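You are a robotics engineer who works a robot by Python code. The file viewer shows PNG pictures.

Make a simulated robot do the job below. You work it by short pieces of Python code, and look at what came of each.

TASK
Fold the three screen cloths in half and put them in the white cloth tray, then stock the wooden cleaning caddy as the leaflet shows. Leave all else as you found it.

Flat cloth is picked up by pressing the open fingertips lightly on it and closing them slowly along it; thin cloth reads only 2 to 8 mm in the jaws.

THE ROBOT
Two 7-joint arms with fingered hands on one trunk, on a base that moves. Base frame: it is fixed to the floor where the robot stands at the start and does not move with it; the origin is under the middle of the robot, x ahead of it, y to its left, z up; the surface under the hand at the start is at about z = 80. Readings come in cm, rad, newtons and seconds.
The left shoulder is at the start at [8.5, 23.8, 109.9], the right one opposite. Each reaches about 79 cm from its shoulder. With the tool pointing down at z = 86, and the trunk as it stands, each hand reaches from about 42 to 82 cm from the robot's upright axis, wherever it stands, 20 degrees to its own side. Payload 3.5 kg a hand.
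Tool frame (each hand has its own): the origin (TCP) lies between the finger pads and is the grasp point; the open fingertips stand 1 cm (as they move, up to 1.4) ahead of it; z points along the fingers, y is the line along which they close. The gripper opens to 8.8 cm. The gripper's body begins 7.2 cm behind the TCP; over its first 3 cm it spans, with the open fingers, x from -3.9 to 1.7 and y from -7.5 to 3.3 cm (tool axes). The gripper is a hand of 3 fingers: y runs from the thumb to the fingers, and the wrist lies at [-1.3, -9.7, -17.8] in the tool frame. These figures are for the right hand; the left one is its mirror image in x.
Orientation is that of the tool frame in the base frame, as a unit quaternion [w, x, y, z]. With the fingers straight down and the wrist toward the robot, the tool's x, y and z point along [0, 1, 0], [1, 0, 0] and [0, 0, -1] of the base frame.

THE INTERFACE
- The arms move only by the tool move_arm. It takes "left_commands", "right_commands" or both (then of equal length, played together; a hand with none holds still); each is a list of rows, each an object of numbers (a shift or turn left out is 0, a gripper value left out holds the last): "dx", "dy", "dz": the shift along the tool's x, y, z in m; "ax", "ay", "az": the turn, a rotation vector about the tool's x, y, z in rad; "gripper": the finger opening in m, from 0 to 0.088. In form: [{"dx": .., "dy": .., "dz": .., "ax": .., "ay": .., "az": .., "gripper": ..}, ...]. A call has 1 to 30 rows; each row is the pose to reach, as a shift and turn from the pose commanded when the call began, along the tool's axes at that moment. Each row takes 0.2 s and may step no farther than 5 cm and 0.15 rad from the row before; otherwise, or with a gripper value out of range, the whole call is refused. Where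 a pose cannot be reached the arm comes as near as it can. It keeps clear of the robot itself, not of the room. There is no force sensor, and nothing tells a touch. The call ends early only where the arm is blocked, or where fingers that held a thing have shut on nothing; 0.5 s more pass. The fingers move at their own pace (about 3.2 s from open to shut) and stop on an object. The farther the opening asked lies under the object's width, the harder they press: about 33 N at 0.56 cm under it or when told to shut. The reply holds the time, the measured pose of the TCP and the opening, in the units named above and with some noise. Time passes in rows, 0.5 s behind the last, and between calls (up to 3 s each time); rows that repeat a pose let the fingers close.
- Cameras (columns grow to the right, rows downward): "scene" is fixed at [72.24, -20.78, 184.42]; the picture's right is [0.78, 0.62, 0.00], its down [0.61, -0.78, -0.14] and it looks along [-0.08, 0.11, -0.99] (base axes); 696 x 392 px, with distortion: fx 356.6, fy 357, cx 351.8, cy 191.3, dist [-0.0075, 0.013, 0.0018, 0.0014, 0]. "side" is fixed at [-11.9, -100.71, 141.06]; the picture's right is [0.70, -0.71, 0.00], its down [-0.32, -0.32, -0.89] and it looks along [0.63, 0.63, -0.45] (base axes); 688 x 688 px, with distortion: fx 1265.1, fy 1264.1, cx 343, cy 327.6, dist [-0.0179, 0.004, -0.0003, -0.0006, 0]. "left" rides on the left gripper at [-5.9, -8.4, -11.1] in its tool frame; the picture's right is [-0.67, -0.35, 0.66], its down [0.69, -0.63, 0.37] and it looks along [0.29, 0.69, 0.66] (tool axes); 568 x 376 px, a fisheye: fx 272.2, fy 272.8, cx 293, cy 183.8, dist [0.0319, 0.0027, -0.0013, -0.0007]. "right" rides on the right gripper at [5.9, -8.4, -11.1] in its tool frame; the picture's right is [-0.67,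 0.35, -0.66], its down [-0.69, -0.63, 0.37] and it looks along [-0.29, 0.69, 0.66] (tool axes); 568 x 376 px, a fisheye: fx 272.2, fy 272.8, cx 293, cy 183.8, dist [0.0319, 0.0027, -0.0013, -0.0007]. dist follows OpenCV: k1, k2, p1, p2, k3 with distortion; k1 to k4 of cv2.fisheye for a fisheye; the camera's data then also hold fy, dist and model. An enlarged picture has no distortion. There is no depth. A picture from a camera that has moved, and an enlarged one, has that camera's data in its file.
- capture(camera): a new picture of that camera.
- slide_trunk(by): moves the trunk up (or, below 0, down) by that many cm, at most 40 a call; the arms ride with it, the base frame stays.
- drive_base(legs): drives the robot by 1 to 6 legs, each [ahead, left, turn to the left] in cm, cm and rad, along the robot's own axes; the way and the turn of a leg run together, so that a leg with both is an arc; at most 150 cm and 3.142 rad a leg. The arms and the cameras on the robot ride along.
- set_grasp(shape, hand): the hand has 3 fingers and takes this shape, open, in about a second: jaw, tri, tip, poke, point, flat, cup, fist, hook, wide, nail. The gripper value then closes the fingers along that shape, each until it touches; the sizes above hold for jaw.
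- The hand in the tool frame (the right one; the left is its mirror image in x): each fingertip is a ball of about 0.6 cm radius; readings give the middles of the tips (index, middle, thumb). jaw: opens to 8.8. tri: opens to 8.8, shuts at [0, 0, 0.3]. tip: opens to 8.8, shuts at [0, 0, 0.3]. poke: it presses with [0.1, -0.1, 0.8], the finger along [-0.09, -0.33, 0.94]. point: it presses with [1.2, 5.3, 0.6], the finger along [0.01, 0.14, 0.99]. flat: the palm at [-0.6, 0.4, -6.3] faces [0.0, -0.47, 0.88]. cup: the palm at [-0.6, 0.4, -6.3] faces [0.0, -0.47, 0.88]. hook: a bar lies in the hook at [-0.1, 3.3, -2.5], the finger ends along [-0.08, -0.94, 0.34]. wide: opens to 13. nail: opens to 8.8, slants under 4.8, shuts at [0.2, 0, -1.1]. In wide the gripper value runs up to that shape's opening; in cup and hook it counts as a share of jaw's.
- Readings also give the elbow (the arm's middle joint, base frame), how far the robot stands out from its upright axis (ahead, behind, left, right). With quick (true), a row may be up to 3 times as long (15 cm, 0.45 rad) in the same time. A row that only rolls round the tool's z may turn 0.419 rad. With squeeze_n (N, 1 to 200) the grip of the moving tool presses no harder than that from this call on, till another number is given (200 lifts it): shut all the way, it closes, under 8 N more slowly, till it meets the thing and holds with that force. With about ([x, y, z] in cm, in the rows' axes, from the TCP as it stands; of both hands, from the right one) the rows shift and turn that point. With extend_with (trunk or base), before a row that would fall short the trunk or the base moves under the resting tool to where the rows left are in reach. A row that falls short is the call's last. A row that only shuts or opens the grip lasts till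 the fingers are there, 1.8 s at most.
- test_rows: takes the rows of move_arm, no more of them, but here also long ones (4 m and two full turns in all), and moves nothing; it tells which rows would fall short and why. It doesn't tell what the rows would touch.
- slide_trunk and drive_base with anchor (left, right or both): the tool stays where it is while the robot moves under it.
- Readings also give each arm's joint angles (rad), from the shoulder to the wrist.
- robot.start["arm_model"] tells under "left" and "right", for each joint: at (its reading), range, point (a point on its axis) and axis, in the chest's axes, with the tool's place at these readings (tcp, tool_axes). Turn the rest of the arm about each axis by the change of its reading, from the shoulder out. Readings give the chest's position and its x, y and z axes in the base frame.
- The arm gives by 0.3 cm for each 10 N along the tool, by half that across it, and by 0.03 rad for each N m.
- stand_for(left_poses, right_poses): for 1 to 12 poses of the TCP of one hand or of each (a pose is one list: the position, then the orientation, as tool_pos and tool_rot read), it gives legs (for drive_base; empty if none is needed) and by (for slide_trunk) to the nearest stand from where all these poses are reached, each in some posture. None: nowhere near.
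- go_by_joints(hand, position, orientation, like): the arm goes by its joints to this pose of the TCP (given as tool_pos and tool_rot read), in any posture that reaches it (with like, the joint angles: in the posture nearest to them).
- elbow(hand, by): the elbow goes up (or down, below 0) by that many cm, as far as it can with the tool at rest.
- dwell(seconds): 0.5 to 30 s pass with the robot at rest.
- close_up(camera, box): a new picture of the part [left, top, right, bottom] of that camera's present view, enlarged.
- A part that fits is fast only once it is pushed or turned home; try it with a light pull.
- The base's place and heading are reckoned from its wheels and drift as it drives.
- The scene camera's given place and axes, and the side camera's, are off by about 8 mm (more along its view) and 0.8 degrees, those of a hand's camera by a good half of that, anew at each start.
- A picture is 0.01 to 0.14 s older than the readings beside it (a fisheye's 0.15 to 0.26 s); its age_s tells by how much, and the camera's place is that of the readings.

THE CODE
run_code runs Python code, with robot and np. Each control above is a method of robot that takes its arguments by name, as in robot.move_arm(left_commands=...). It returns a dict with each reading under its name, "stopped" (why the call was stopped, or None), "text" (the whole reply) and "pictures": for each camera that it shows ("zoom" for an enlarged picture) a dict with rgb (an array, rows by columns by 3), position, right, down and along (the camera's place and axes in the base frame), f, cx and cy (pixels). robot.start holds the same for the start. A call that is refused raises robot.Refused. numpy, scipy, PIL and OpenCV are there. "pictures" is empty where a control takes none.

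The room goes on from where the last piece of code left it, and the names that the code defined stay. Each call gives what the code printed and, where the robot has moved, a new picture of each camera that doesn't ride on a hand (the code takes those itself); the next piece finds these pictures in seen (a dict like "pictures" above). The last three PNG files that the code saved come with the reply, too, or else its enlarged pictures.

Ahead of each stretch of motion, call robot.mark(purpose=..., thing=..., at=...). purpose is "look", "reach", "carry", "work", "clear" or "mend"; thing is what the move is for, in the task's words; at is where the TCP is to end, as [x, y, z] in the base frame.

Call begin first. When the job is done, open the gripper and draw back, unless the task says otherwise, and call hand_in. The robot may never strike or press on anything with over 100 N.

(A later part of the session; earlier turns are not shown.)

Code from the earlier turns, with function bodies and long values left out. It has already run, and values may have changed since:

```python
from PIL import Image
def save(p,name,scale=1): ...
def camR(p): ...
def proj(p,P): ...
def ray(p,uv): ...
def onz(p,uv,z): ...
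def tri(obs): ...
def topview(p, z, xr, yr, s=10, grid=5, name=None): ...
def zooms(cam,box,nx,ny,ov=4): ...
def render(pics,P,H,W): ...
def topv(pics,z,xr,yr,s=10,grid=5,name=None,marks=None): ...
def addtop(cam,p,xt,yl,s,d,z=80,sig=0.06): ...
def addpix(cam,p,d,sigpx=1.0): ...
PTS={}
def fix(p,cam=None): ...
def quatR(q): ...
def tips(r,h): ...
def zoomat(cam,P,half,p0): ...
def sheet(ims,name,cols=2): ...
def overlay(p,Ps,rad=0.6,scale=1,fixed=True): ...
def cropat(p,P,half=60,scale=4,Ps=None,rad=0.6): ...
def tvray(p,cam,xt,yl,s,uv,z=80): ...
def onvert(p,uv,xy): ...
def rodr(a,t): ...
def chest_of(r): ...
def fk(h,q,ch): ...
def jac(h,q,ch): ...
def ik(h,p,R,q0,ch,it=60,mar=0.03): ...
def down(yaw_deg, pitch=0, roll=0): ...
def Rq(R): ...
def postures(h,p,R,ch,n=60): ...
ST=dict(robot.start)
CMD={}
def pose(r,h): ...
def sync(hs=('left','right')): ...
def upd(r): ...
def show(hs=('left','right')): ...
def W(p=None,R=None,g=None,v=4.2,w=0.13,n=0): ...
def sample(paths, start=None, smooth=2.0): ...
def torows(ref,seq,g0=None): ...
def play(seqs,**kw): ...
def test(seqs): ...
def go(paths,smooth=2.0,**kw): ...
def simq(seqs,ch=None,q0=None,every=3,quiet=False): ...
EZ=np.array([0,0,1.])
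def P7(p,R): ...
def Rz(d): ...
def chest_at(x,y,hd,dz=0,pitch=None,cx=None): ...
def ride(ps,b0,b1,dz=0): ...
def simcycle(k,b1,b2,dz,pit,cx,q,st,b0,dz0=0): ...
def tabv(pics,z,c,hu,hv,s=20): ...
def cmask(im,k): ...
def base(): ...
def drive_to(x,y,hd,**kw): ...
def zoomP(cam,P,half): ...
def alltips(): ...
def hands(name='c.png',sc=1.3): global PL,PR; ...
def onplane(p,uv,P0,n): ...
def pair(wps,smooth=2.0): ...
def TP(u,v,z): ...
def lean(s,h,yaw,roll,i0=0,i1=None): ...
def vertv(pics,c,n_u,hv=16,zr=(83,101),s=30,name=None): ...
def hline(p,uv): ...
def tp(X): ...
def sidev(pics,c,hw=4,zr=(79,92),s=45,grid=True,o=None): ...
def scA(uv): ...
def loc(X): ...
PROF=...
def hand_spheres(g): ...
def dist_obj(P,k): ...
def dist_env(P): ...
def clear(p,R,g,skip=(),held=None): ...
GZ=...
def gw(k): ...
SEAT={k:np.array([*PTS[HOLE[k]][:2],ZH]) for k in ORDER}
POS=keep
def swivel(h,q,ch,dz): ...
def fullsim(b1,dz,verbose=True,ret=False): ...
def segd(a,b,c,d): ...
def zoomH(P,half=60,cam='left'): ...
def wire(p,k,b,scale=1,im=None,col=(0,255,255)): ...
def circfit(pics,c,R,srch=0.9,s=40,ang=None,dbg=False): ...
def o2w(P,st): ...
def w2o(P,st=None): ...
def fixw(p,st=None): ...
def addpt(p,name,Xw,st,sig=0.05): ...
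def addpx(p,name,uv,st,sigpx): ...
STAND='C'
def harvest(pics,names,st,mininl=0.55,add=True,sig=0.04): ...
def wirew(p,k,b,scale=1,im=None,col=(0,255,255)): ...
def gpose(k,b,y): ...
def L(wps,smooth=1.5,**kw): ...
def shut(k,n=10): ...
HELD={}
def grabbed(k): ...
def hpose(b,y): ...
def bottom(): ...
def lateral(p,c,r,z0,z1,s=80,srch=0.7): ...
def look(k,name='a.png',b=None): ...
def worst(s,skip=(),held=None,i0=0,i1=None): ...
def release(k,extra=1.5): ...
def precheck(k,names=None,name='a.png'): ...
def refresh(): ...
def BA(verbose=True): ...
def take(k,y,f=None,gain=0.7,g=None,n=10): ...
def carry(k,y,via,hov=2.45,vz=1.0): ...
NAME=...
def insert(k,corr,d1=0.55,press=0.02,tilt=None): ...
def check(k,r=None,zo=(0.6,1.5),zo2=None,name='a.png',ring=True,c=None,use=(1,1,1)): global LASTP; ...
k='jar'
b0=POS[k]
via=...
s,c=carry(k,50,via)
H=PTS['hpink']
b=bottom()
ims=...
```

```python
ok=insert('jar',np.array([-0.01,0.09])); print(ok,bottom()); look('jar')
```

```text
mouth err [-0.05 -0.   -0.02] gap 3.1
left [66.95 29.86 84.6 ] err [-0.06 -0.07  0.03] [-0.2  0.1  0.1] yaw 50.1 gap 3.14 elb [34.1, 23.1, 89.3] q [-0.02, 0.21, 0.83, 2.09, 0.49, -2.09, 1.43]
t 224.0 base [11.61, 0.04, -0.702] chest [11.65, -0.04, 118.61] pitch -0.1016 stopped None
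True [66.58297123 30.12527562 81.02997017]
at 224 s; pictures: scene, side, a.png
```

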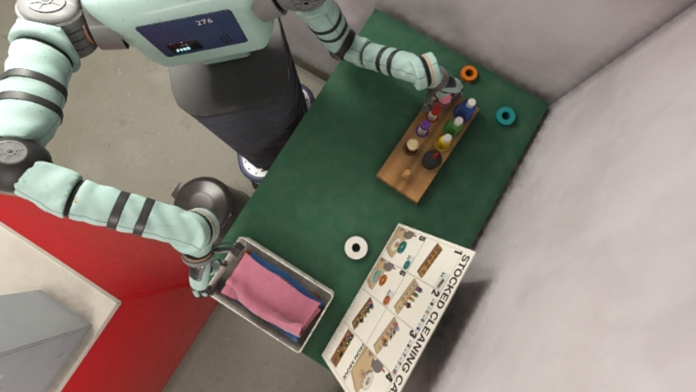

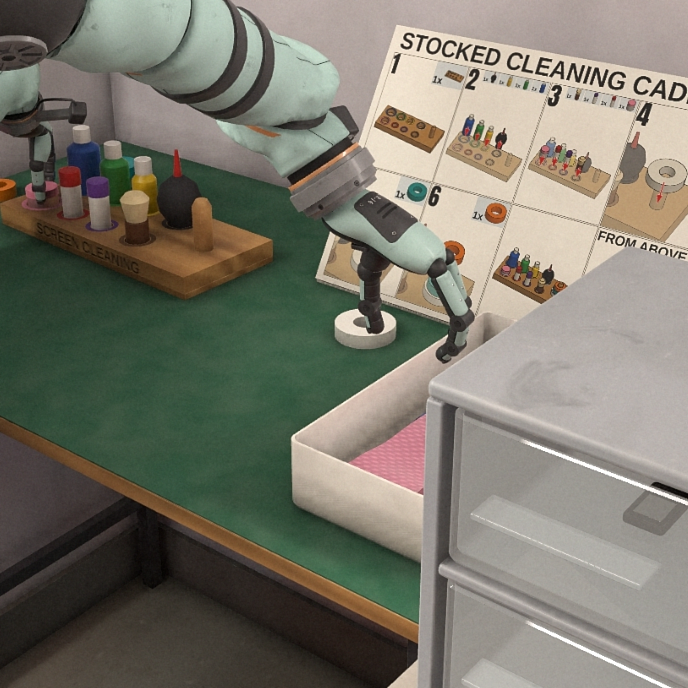

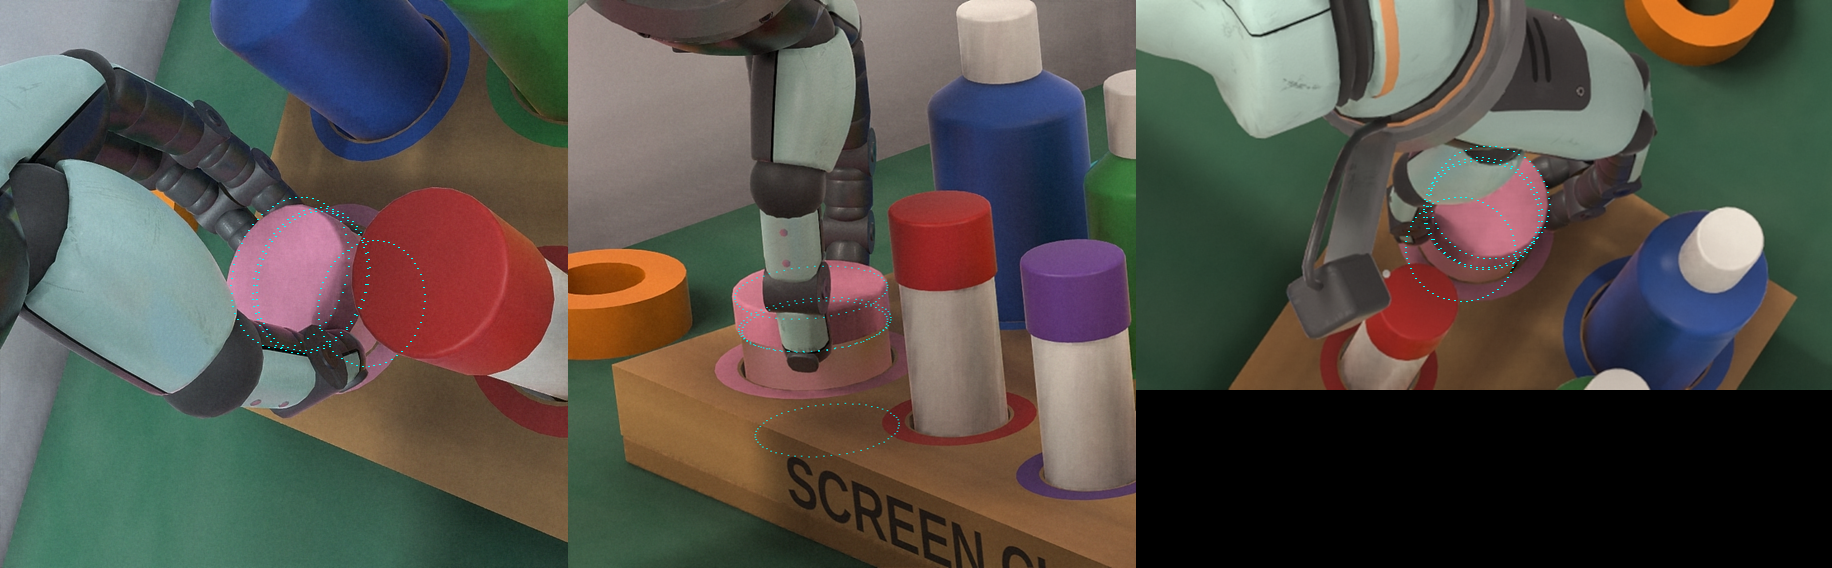

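```python
POS['jar']=SEAT['jar'].copy()
k='white'
for y in (10,0,-10,-20,-30,-35,-40,-50,-60):
    G,Rg=gpose(k,POS[k],y); print('pick',y,G.round(1),clear(o2w(G,STAND),Rg,gw(k)+1.4,(k,)))
for y in (-50,-40,-30,-20,-10,0,10):
    G,Rg=gpose(k,SEAT[k],y); print('put',y,G.round(1),clear(o2w(G,STAND),Rg,gw(k)+0.9,(k,)),clear(o2w(G,STAND),Rg,gw(k)+0.9,(k,'peg')))
print(PTS['white'],PTS['peg'],PTS['teal'],PTS['orange'])
zs=zoomP('scene',PTS['white'],22); zd=zoomP('side',PTS['white'],57); zs2=zoomP('scene',PTS['peg'],22); zd2=zoomP('side',PTS['peg']-3*EZ,57)
for p in (zs,zd):
    for R_ in (3.18,1.28):
        f_=circfit([fixw(p)],PTS['white'],R_,0.5); print(p['cam'],R_,(f_['C']-PTS['white']).round(2),round(f_['R'],3),round(f_['inl'],2))
sheet([wirew(zs,'white',POS['white']),wirew(zd,'white',POS['white']),wirew(zs2,'peg',POS['peg']),wirew(zd2,'peg',POS['peg'])],'a.png',2)
```

```text
pick 10 [ 72.8 -20.2  81.4] [(2.2, 'tip', 'leaflet'), (2.2, 'tip', 'leaflet')]
pick 0 [ 72.7 -20.2  81.4] [(2.1, 'tip', 'leaflet'), (2.3, 'tip', 'leaflet')]
pick -10 [ 72.7 -20.2  81.4] [(2.2, 'tip', 'leaflet'), (2.3, 'dip', 'leaflet')]
pick -20 [ 72.7 -20.2  81.4] [(2.3, 'tip', 'leaflet'), (2.5, 'dip', 'leaflet')]
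pick -30 [ 72.7 -20.1  81.4] [(2.6, 'tip', 'leaflet'), (2.7, 'dip', 'leaflet')]
pick -35 [ 72.7 -20.1  81.4] [(2.8, 'tip', 'leaflet'), (2.9, 'dip', 'leaflet')]
pick -40 [ 72.7 -20.1  81.4] [(3.0, 'tip', 'leaflet'), (3.1, 'dip', 'leaflet')]
pick -50 [ 72.7 -20.1  81.4] [(3.5, 'tip', 'leaflet'), (3.6, 'dip', 'leaflet')]
pick -60 [ 72.7 -20.1  81.4] [(4.1, 'tip', 'leaflet'), (4.2, 'dip', 'leaflet')]
put -50 [71.5  4.4 84. ] [(1.4, 'palm', 'peg'), (1.5, 'mcp', 'peg')] [(1.7, 'mp', 'brush'), (2.0, 'ip', 'brush')]
put -40 [71.5  4.4 84. ] [(1.4, 'palm', 'peg'), (1.5, 'mcp', 'peg')] [(2.2, 'mp', 'brush'), (2.5, 'ip', 'brush')]
put -30 [71.5  4.4 84. ] [(1.4, 'palm', 'peg'), (1.5, 'mcp', 'peg')] [(2.8, 'mp', 'brush'), (3.1, 't', 'brush')]
put -20 [71.6  4.3 84. ] [(1.4, 'palm', 'peg'), (1.5, 'mcp', 'peg')] [(3.5, 'mp', 'brush'), (3.8, 't', 'brush')]
put -10 [71.6  4.3 84. ] [(1.4, 'palm', 'peg'), (1.5, 'mcp', 'peg')] [(4.2, 'mp', 'brush'), (4.5, 'tb', 'brush')]
put 0 [71.6  4.3 84. ] [(1.4, 'palm', 'peg'), (1.5, 'mcp', 'peg')] [(3.8, 'f', 'blower'), (3.8, 'dip', 'blower')]
put 10 [71.6  4.3 84. ] [(1.4, 'palm', 'peg'), (1.5, 'mcp', 'peg')] [(3.0, 'f', 'blower'), (3.0, 'dip', 'blower')]
[ 72.88719838 -19.85672258  81.59619728] [71.54477914  4.62330692 88.90041558] [84.13041098 38.48435055 81.65321949] [67.65942443 42.97209618 81.67211898]
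scene 3.18 [ 0.02 -0.    0.  ] 3.198 1.0
scene 1.28 [ 0.01 -0.01  0.  ] 1.272 1.0
side 3.18 [0. 0. 0.] 3.19 0.87
side 1.28 [0.   0.01 0.  ] 1.283 0.57
at 224 s; pictures: a.png
```

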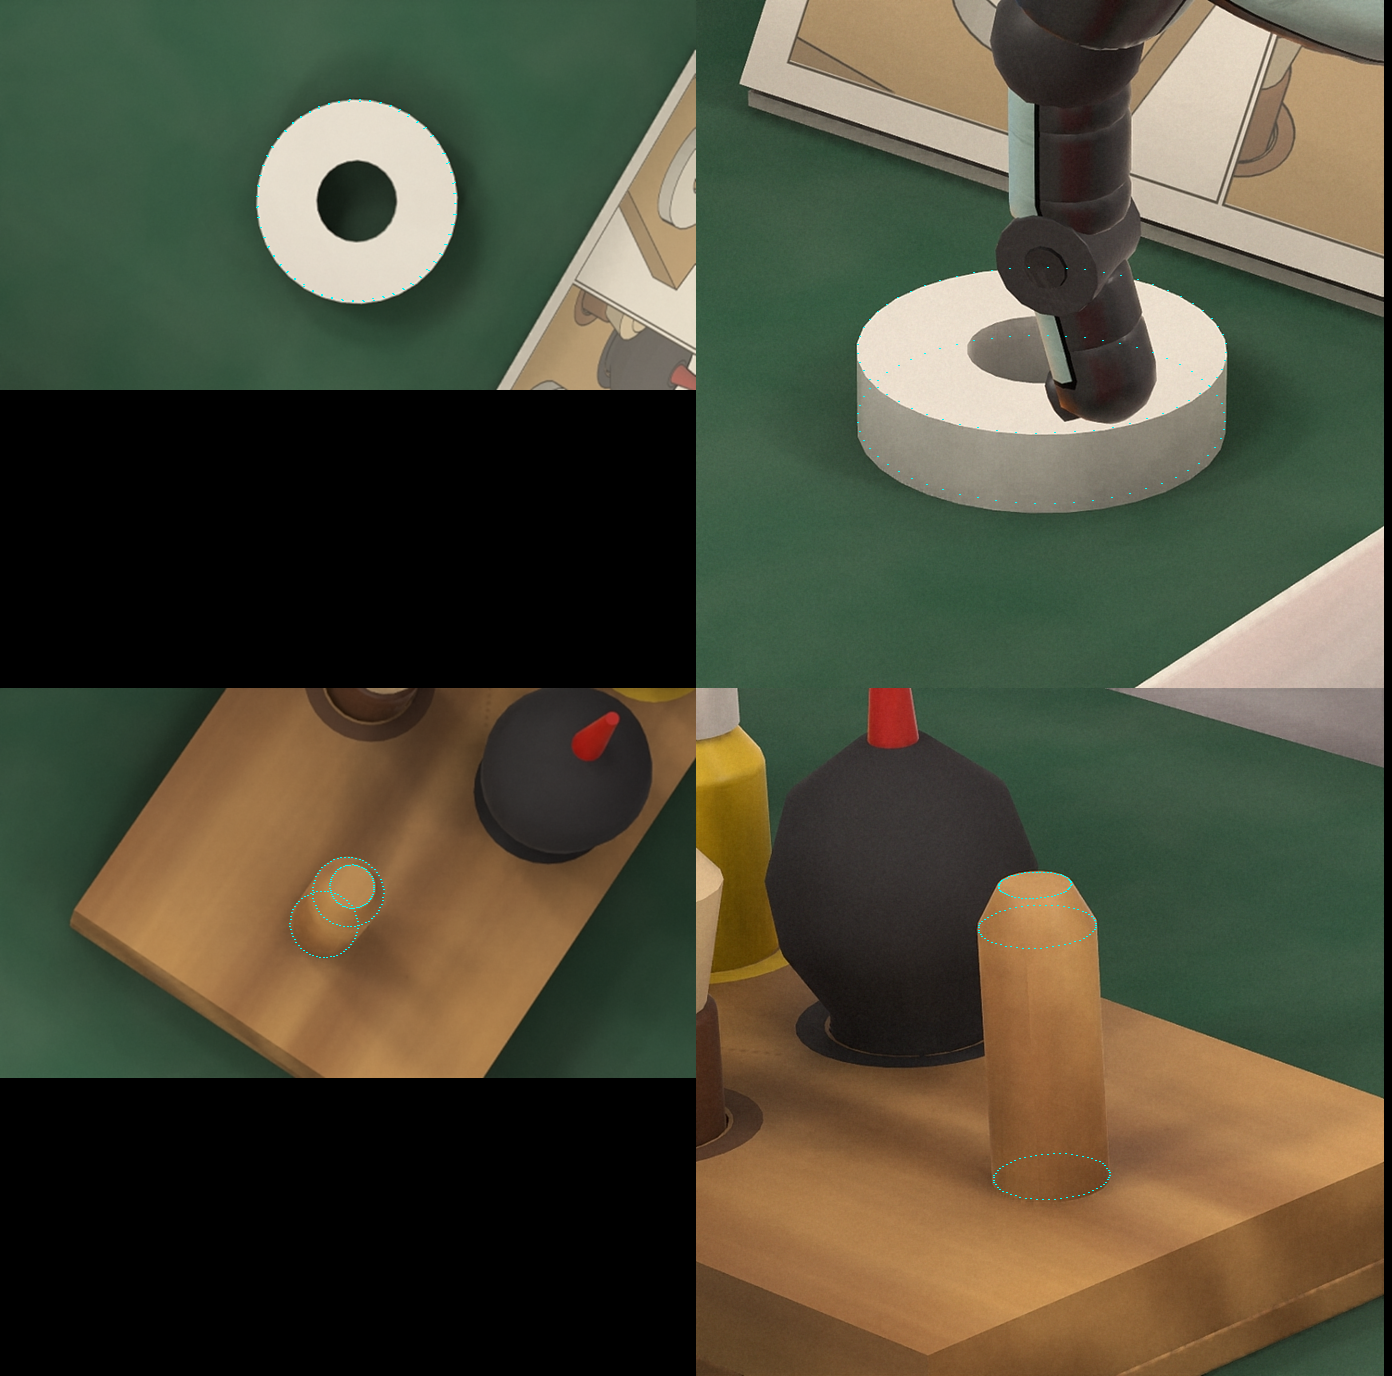

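```python
PROF['white']=[(0,3.19),(1.5,3.19)]; PROF['teal']=[(0,2.77),(1.5,2.77)]
k='white'; y=-28; GZ['white']=0.85
G,Rg=gpose(k,POS[k],y); p0,R0=CMD['left']; g0=gw('jar')+0.7
wp=[W(p0+2.2*EZ,R0,g=g0,v=2.5),W(p0+7.2*EZ+np.array([0,-0.5,0]),down(46),g=g0,v=3.8),W([67.5,13,93.2],down(10),g=g0+1.0),W([69.5,-4,92.3],down(-15),g=gw(k)+1.0),W(G+8*EZ+np.array([-0.8,2,0]),Rg,g=gw(k)+1.4,v=4.0),W(G+4.6*EZ,Rg,v=2.2)]
s=sample({'left':wp},start={'left':(p0,R0,g0)},smooth=1.8); print(len(s['left']),worst(s,('jar',)),worst(s,(),i0=4)); simq(s,every=2); print(test(s)[:200])
```

```text
19 [((1.5, 'pip', 'blue'), 0), ((1.6, 'dip', 'blue'), 1), ((2.2, 'dip', 'blue'), 2)] [((3.0, 'tip', 'green'), 4), ((3.0, 'tip', 'peg'), 9), ((3.1, 'dip', 'blower'), 8)]
left 0 [67. 30. 85.] elb [35. 23. 89.] q [ 0.    0.21  0.83  2.1   0.5  -2.12  1.43] mar 0.42 
left 2 [67. 29. 90.] elb [38. 21. 89.] q [ 0.12  0.23  0.91  2.2   0.62 -2.34  1.38] mar 0.31 
left 4 [67. 24. 92.] elb [38. 19. 89.] q [ 0.17  0.2   0.84  2.29  0.71 -2.43  1.3 ] mar 0.23 
left 6 [67. 17. 93.] elb [39. 17. 89.] q [ 0.21  0.17  0.7   2.32  0.76 -2.44  1.22] mar 0.19 
left 8 [68. 10. 93.] elb [40. 16. 90.] q [ 0.26  0.16  0.54  2.3   0.79 -2.42  1.16] mar 0.22 
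left 10 [69.  2. 93.] elb [41. 14. 90.] q [ 0.33  0.19  0.36  2.18  0.76 -2.32  1.12] mar 0.33 
left 12 [70. -6. 92.] elb [44. 12. 91.] q [ 0.43  0.22  0.2   2.01  0.73 -2.17  1.07] mar 0.50 
left 14 [ 71. -14.  90.] elb [46. 10. 93.] q [ 0.55  0.25  0.05  1.78  0.67 -1.97  1.01] mar 0.65 
left 16 [ 72. -19.  88.] elb [48.  8. 95.] q [ 0.64  0.26 -0.05  1.56  0.6  -1.76  0.95] mar 0.67 
left 18 [ 73. -20.  86.] elb [48.  7. 95.] q [ 0.65  0.27 -0.08  1.47  0.56 -1.66  0.94] mar 0.67 
every row is in reach
left fingertips at the last pose, as now bent (base frame): [[74.3, -21.6, 85.6], [74.9, -20.3, 85.6], [70.4, -18.9, 85.8]]
at 224 s; pictures: scene, side
```

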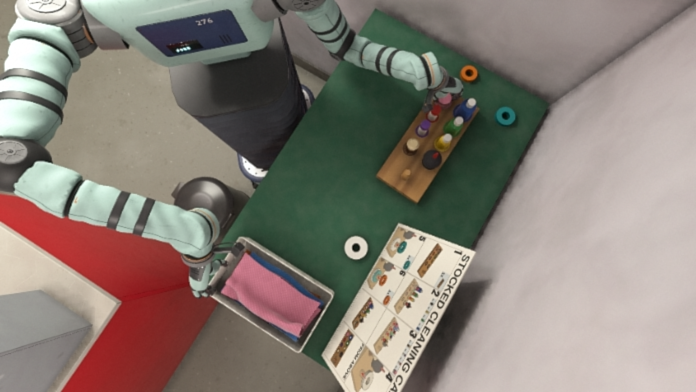

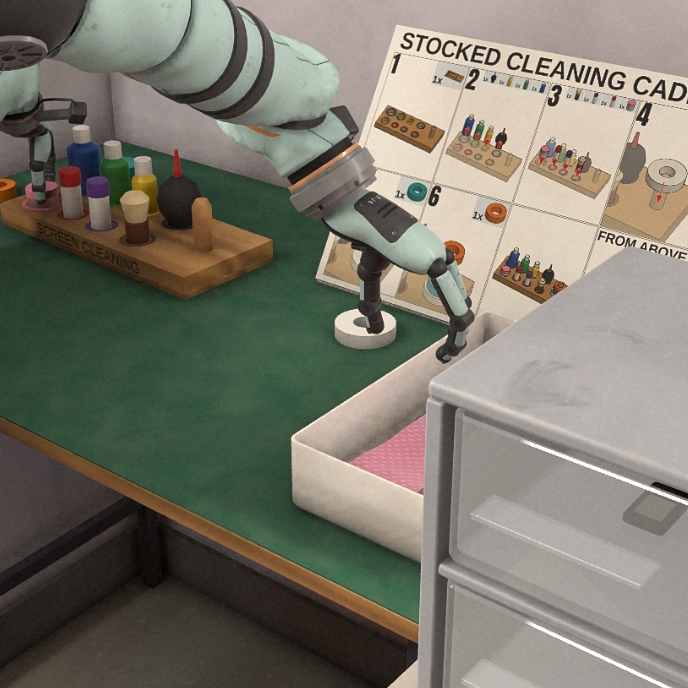

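```python
robot.mark(purpose='clear',thing='pink-lidded jar',at=[float(x) for x in p0+7*EZ])
release('jar',0.7)
robot.mark(purpose='reach',thing='white roll',at=[float(x) for x in G])
L(wp,smooth=1.8); show(['left']); zh,f=precheck('white')
zd=zoomP('side',np.array([70,20,85.]),90); Image.fromarray(zd['rgb']).save('b.png'); print(tips(ST,'left').round(2))
```

```text
released, gap 4.61 None
left [ 72.72 -20.17  85.96] err [ 0.03 -0.03 -0.04] [-0.3 -0.   0.3] yaw -27.7 gap 7.68 elb [48.6, 8.0, 95.2] q [0.65, 0.3, -0.11, 1.5, 0.59, -1.67, 0.98]
t 230.2 base [11.61, 0.04, -0.702] chest [11.7, -0.19, 118.6] pitch -0.1028 stopped None
white top seen at [ 0.14 -0.21] R 3.19 inl 0.82
[[ 76.32 -22.67  85.63]
 [ 77.07 -21.31  85.71]
 [ 68.71 -18.09  85.64]]
at 230 s; pictures: scene, side, a.png, b.png
```

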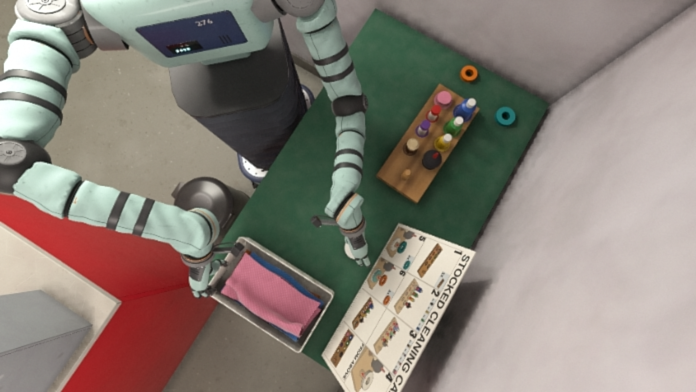

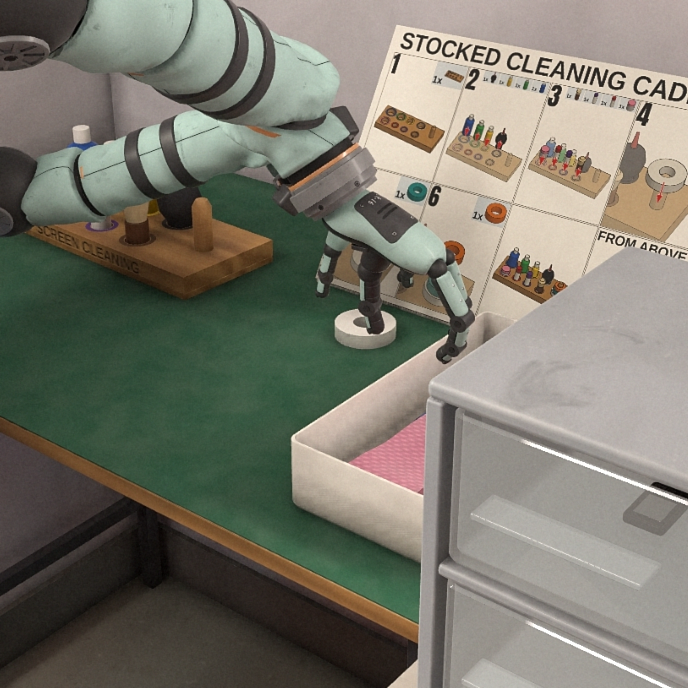

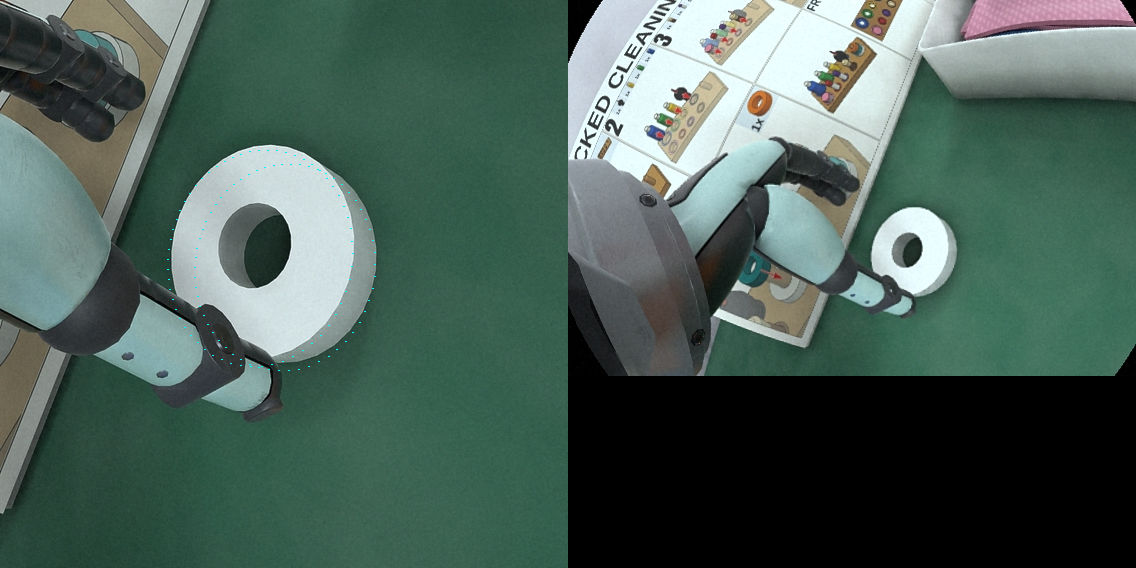

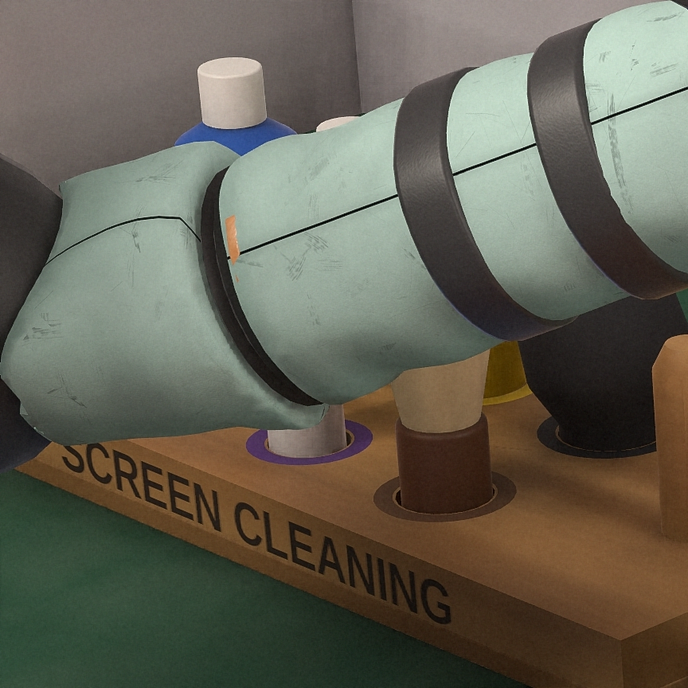

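```python
f_white=f
ims=[]
for box in ([225,25,325,125],[255,0,345,70],[140,40,240,140],[120,0,220,80]):
    z=robot.close_up(camera='left',box=box)['pictures']['zoom']; ims.append(Image.fromarray(z['rgb']).rotate(-55,expand=True,resample=Image.BICUBIC))
sheet(ims,'a.png',2)
z=robot.close_up(camera='scene',box=[315,215,485,392])['pictures']['zoom']; Image.fromarray(z['rgb']).resize((z['rgb'].shape[1]*2,z['rgb'].shape[0]*2),Image.LANCZOS).rotate(122,expand=True,resample=Image.BICUBIC).save('b.png')
```

```text
at 230 s; pictures: a.png, b.png
```

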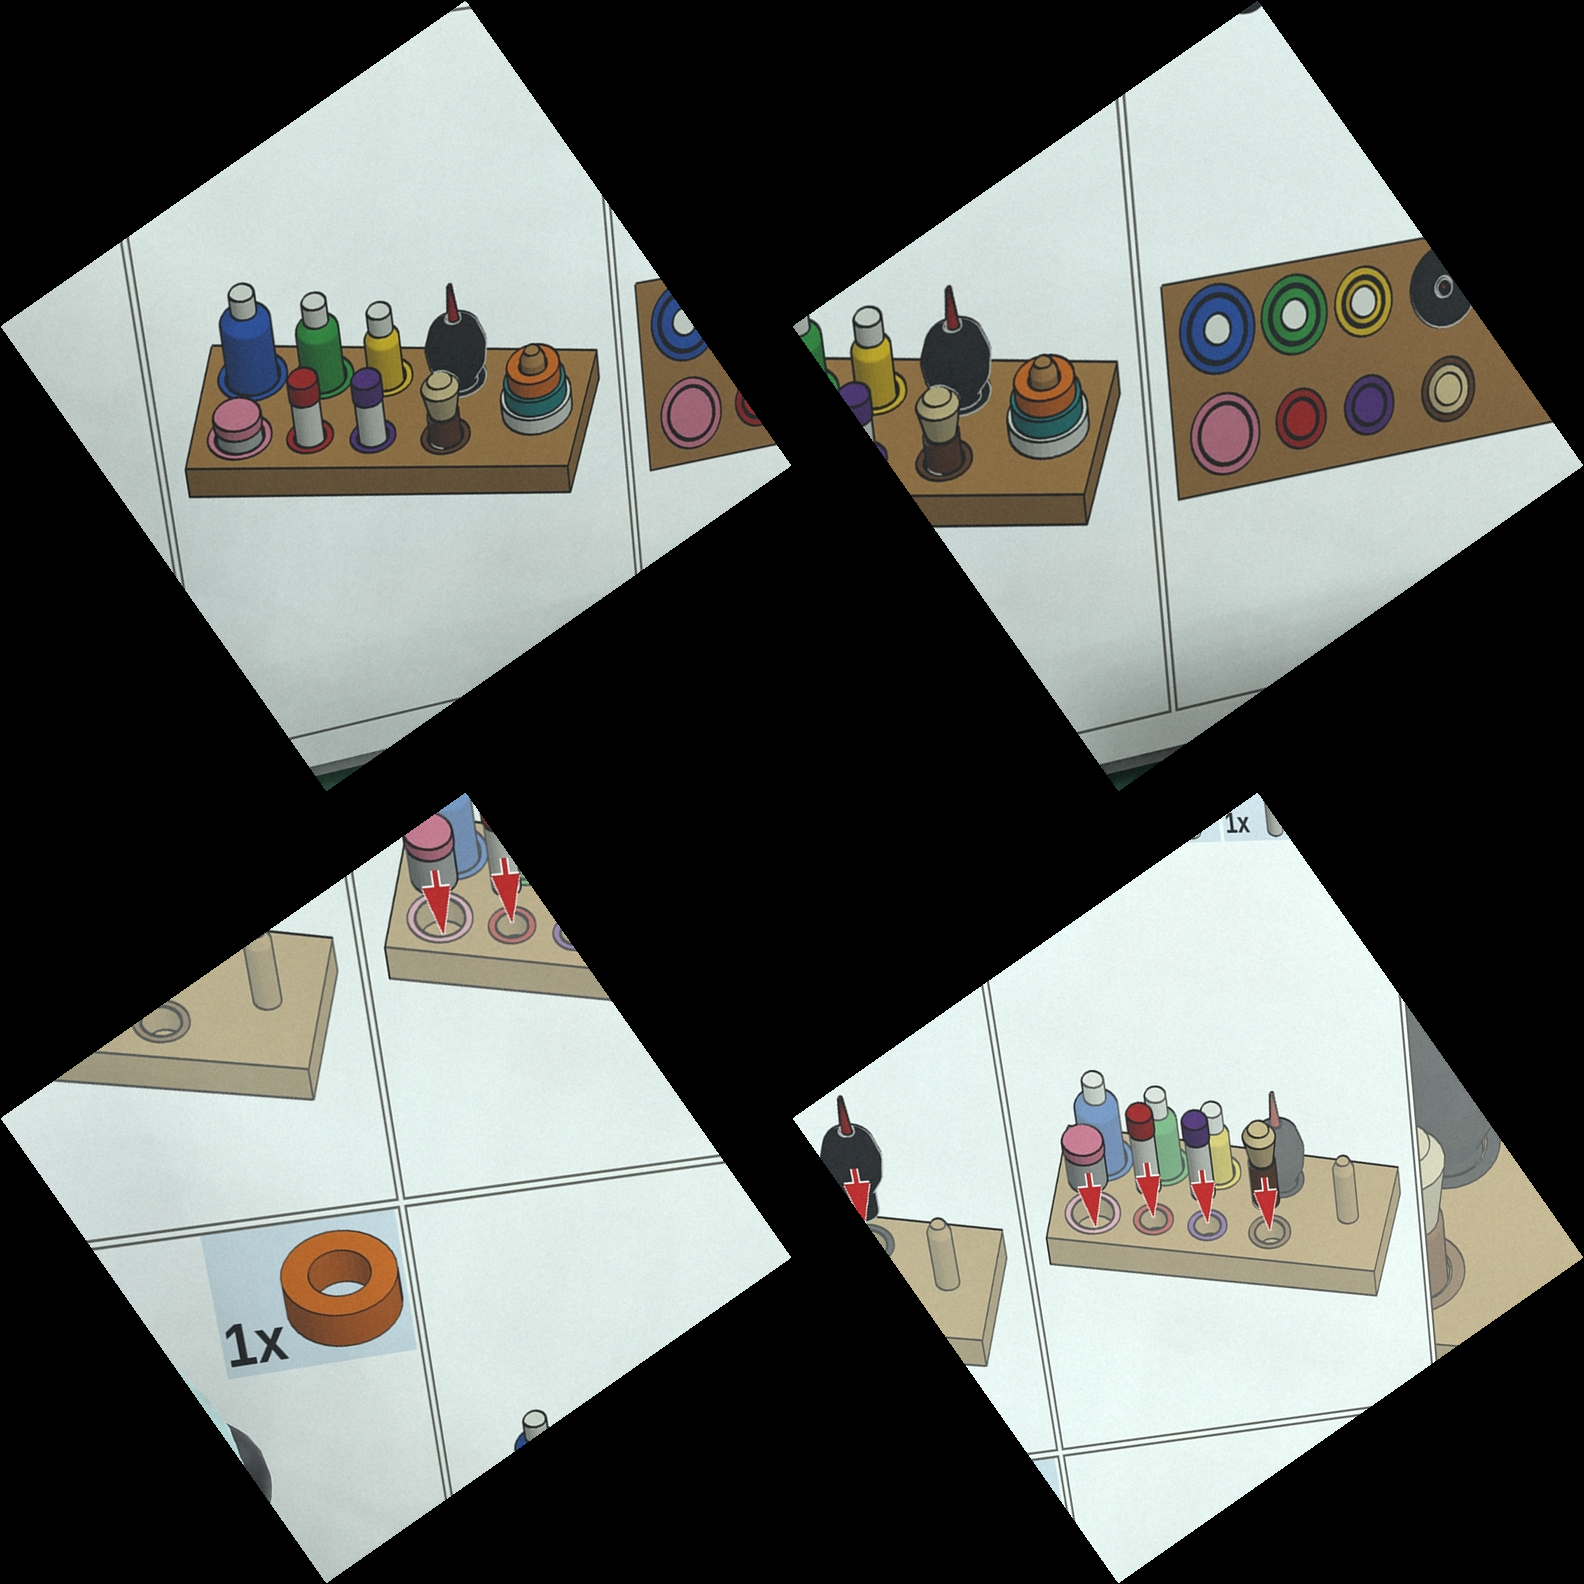

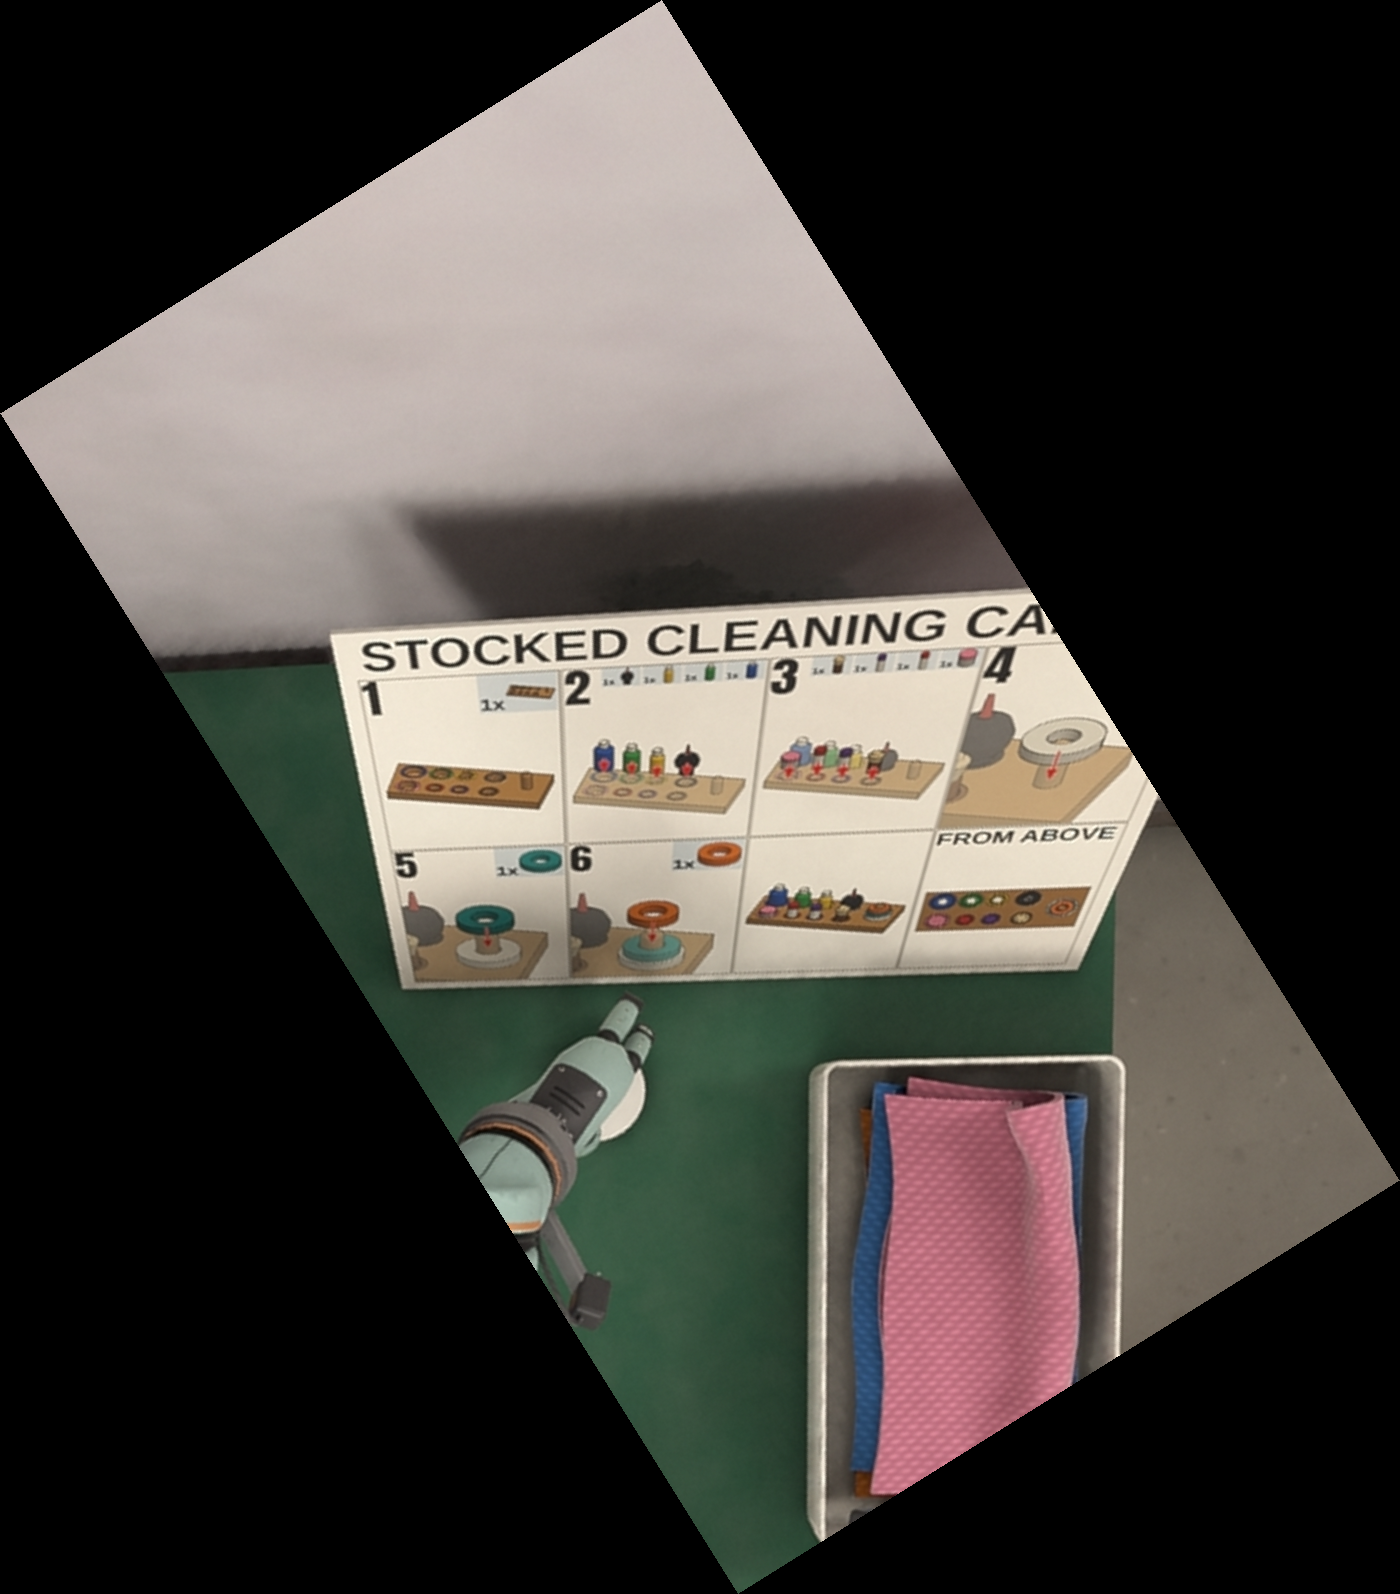

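```python
ff=dict(C=PTS['white']+np.array([0.04,-0.19,0]),inl=1)
ok=take('white',-28,ff,1.0,7.7,10); print(ok); show(['left']); print(tips(ST,'left').round(2))
zh,p0_=zoomH(w2o(POS['white'])+1*EZ,80); zd=zoomP('side',PTS['white'],57); sheet([wirew(zh,'white',POS['white']),wirew(zd,'white',POS['white'])],'a.png')
```

```text
gap 5.7 want 6.38 [[-0.49, 3.29, 0.26], [0.8, 3.32, 0.29], [-0.06, -3.54, 0.34]] None
off [0.09 0.08 1.09]
True
left [ 72.73 -20.29  81.36] err [ 0.03  0.01 -0.04] [-0.3 -0.   0.3] yaw -27.7 gap 5.7 elb [48.0, 8.7, 94.6] q [0.61, 0.3, -0.17, 1.4, 0.51, -1.5, 0.95]
t 233.2 base [11.61, 0.04, -0.702] chest [11.71, -0.19, 118.6] pitch -0.1029 stopped None
[[ 75.41 -22.26  81.11]
 [ 76.04 -21.13  81.07]
 [ 69.57 -18.7   81.01]]
at 233 s; pictures: scene, side, a.png
```

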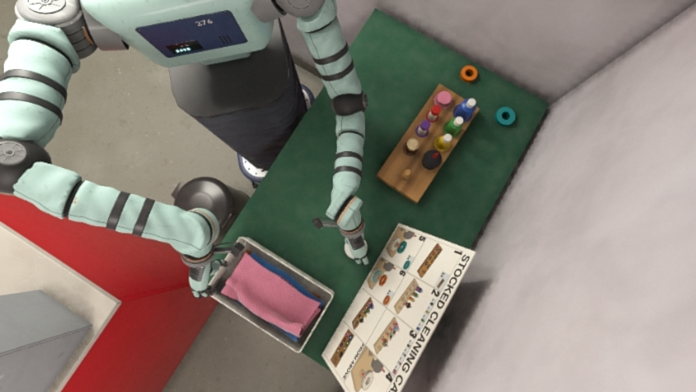

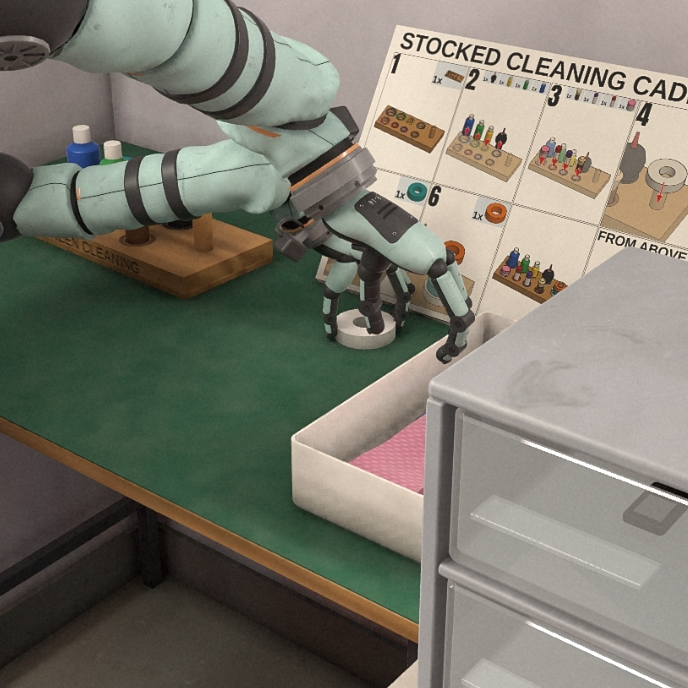

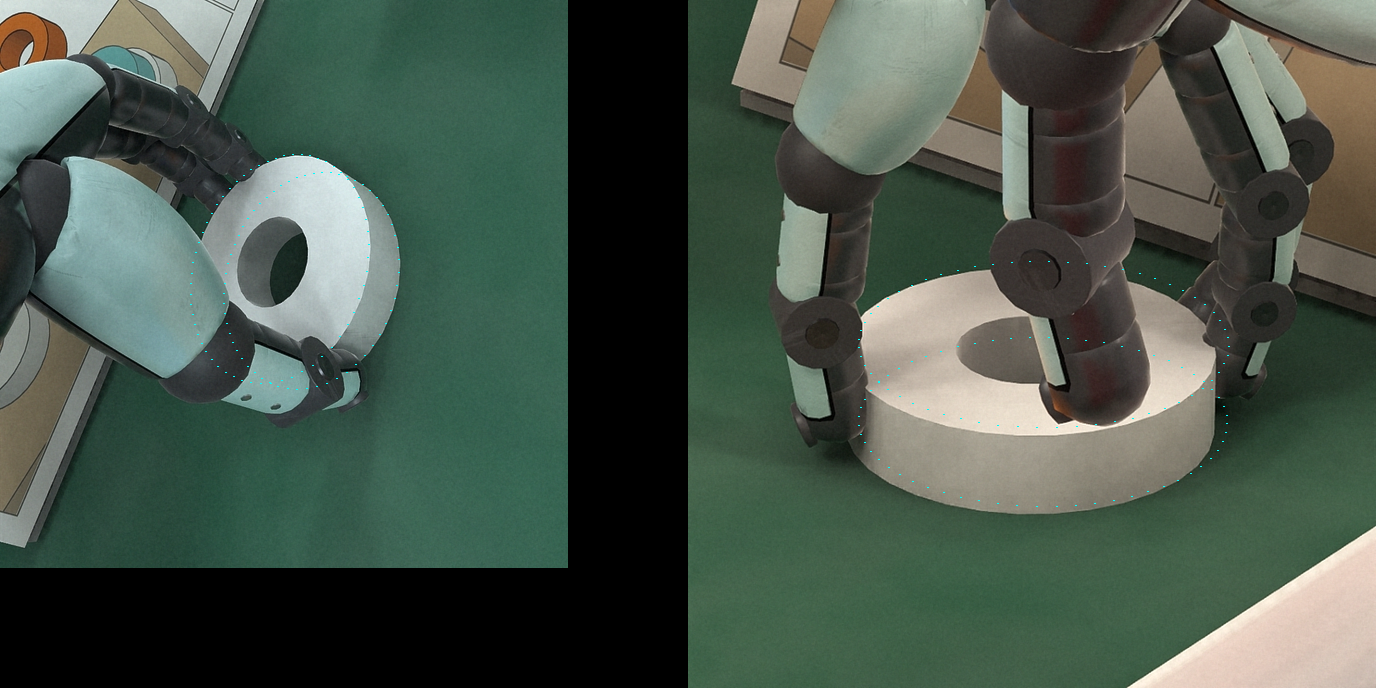

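```python
def carry_roll(k,y,via,zb=89.35):
    pg=POS['peg']; Hv,Rh=hpose(np.r_[pg[:2],zb],y); S_,_=hpose(SEAT[k],y)
    robot.mark(purpose='carry',thing=NAME[k]+' onto the peg of the caddy',at=[float(x) for x in S_])
    wp=[]
    for b,yy,v in via: p,R=hpose(np.array(b,float),yy); wp.append(W(p,R,v=v))
    s=sample({'left':wp+[W(Hv+1.2*EZ,Rh,v=2.5),W(Hv,v=1.0)]},smooth=1.8); w=worst(s,(k,),(k,HELD['off'])); print(len(s['left']),w); return s,w[0][0][0]
def pegcheck(k,name='a.png'):
    b=bottom(); h=PROF[k][-1][0]; R_=PROF[k][0][1]; pg=PTS['peg']; ims=[]; out={}
    for cam in ('left','side','scene'):
        P=b+0.3*EZ
        p=zoomH(w2o(P),80)[0] if cam=='left' else zoomP(cam,P,57 if cam=='side' else 20); q=fixw(p); LASTP[cam]=p
        ft=circfit([q],b+h*EZ,R_,0.5); fi=circfit([q],b+h*EZ,1.28,0.5)
        print(cam,'outer',None if ft is None else ((ft['C']-pg)[:2].round(2),round(ft['R'],2),round(ft['inl'],2)),'inner',None if fi is None else ((fi['C']-pg)[:2].round(2),round(fi['R'],2),round(fi['inl'],2)))
        im=wirew(p,k,b); im=wirew(p,'peg',POS['peg'],im=im,col=(255,0,0)); ims.append(im)
    print('expected',(b-pg)[:2].round(2),'bottom z %.2f'%b[2])
    S=Image.new('RGB',(1952,688))
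    for x,i in zip((0,568,1256),ims): S.paste(i,(x,0))
    S.save(name)
k='white'; b0=POS[k]
via=[((b0[0],b0[1],b0[2]+1.8),-28,1.8),((b0[0]-0.6,b0[1]+6,88.0),-24,4.0),((71.7,-2.0,90.7),-17,4.0)]
s,c=carry_roll(k,-15,via); simq(s); t=test(s); print(t[:100])
if t.startswith('every') and c>1.2:
    play(s); show(['left']); pegcheck(k)
```

```text
12 [((1.7, 'heldrim', 'peg'), 8), ((1.9, 'heldrim', 'peg'), 7), ((2.4, 'heldrim', 'peg'), 9)]
left 0 [ 73. -20.  82.] elb [48.  8. 95.] q [ 0.63  0.3  -0.16  1.39  0.52 -1.51  0.95] mar 0.70 
left 3 [ 72. -14.  89.] elb [48. 11. 94.] q [ 0.54  0.32 -0.01  1.71  0.67 -1.86  1.02] mar 0.72 
left 6 [72. -3. 91.] elb [46. 16. 92.] q [ 0.37  0.36  0.22  2.    0.84 -2.11  1.06] mar 0.51 
left 9 [72.  4. 91.] elb [44. 21. 92.] q [ 0.24  0.41  0.36  2.09  0.94 -2.11  1.01] mar 0.42 
left 11 [72.  4. 90.] elb [43. 21. 91.] q [ 0.21  0.41  0.36  2.08  0.92 -2.06  0.98] mar 0.43 
every row is in reach
left fingertips at the last pose, as now bent (base frame): [[74.6, 3.0, 90.1]
left [71.55  4.38 90.45] err [0.   0.02 0.01] [-0.  -0.2  0. ] yaw -15.0 gap 5.5 elb [43.0, 21.3, 91.5] q [0.21, 0.41, 0.36, 2.1, 0.93, -2.07, 0.99]
t 236.5 base [11.61, 0.04, -0.702] chest [11.69, -0.1, 118.59] pitch -0.1022 stopped None
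left outer (array([-0.1 , -0.08]), np.float64(3.11), np.float64(0.5)) inner (array([-0.13, -0.03]), np.float64(1.27), np.float64(0.99))
side outer (array([-0.26, -0.13]), np.float64(3.11), np.float64(0.39)) inner (array([-0.25, -0.1 ]), np.float64(1.26), np.float64(0.92))
scene outer (array([-0.08, -0.27]), np.float64(3.15), np.float64(0.47)) inner (array([-0.07,  0.13]), np.float64(1.28), np.float64(0.57))
expected [0.   0.02] bottom z 89.36
at 237 s; pictures: scene, side, a.png
```

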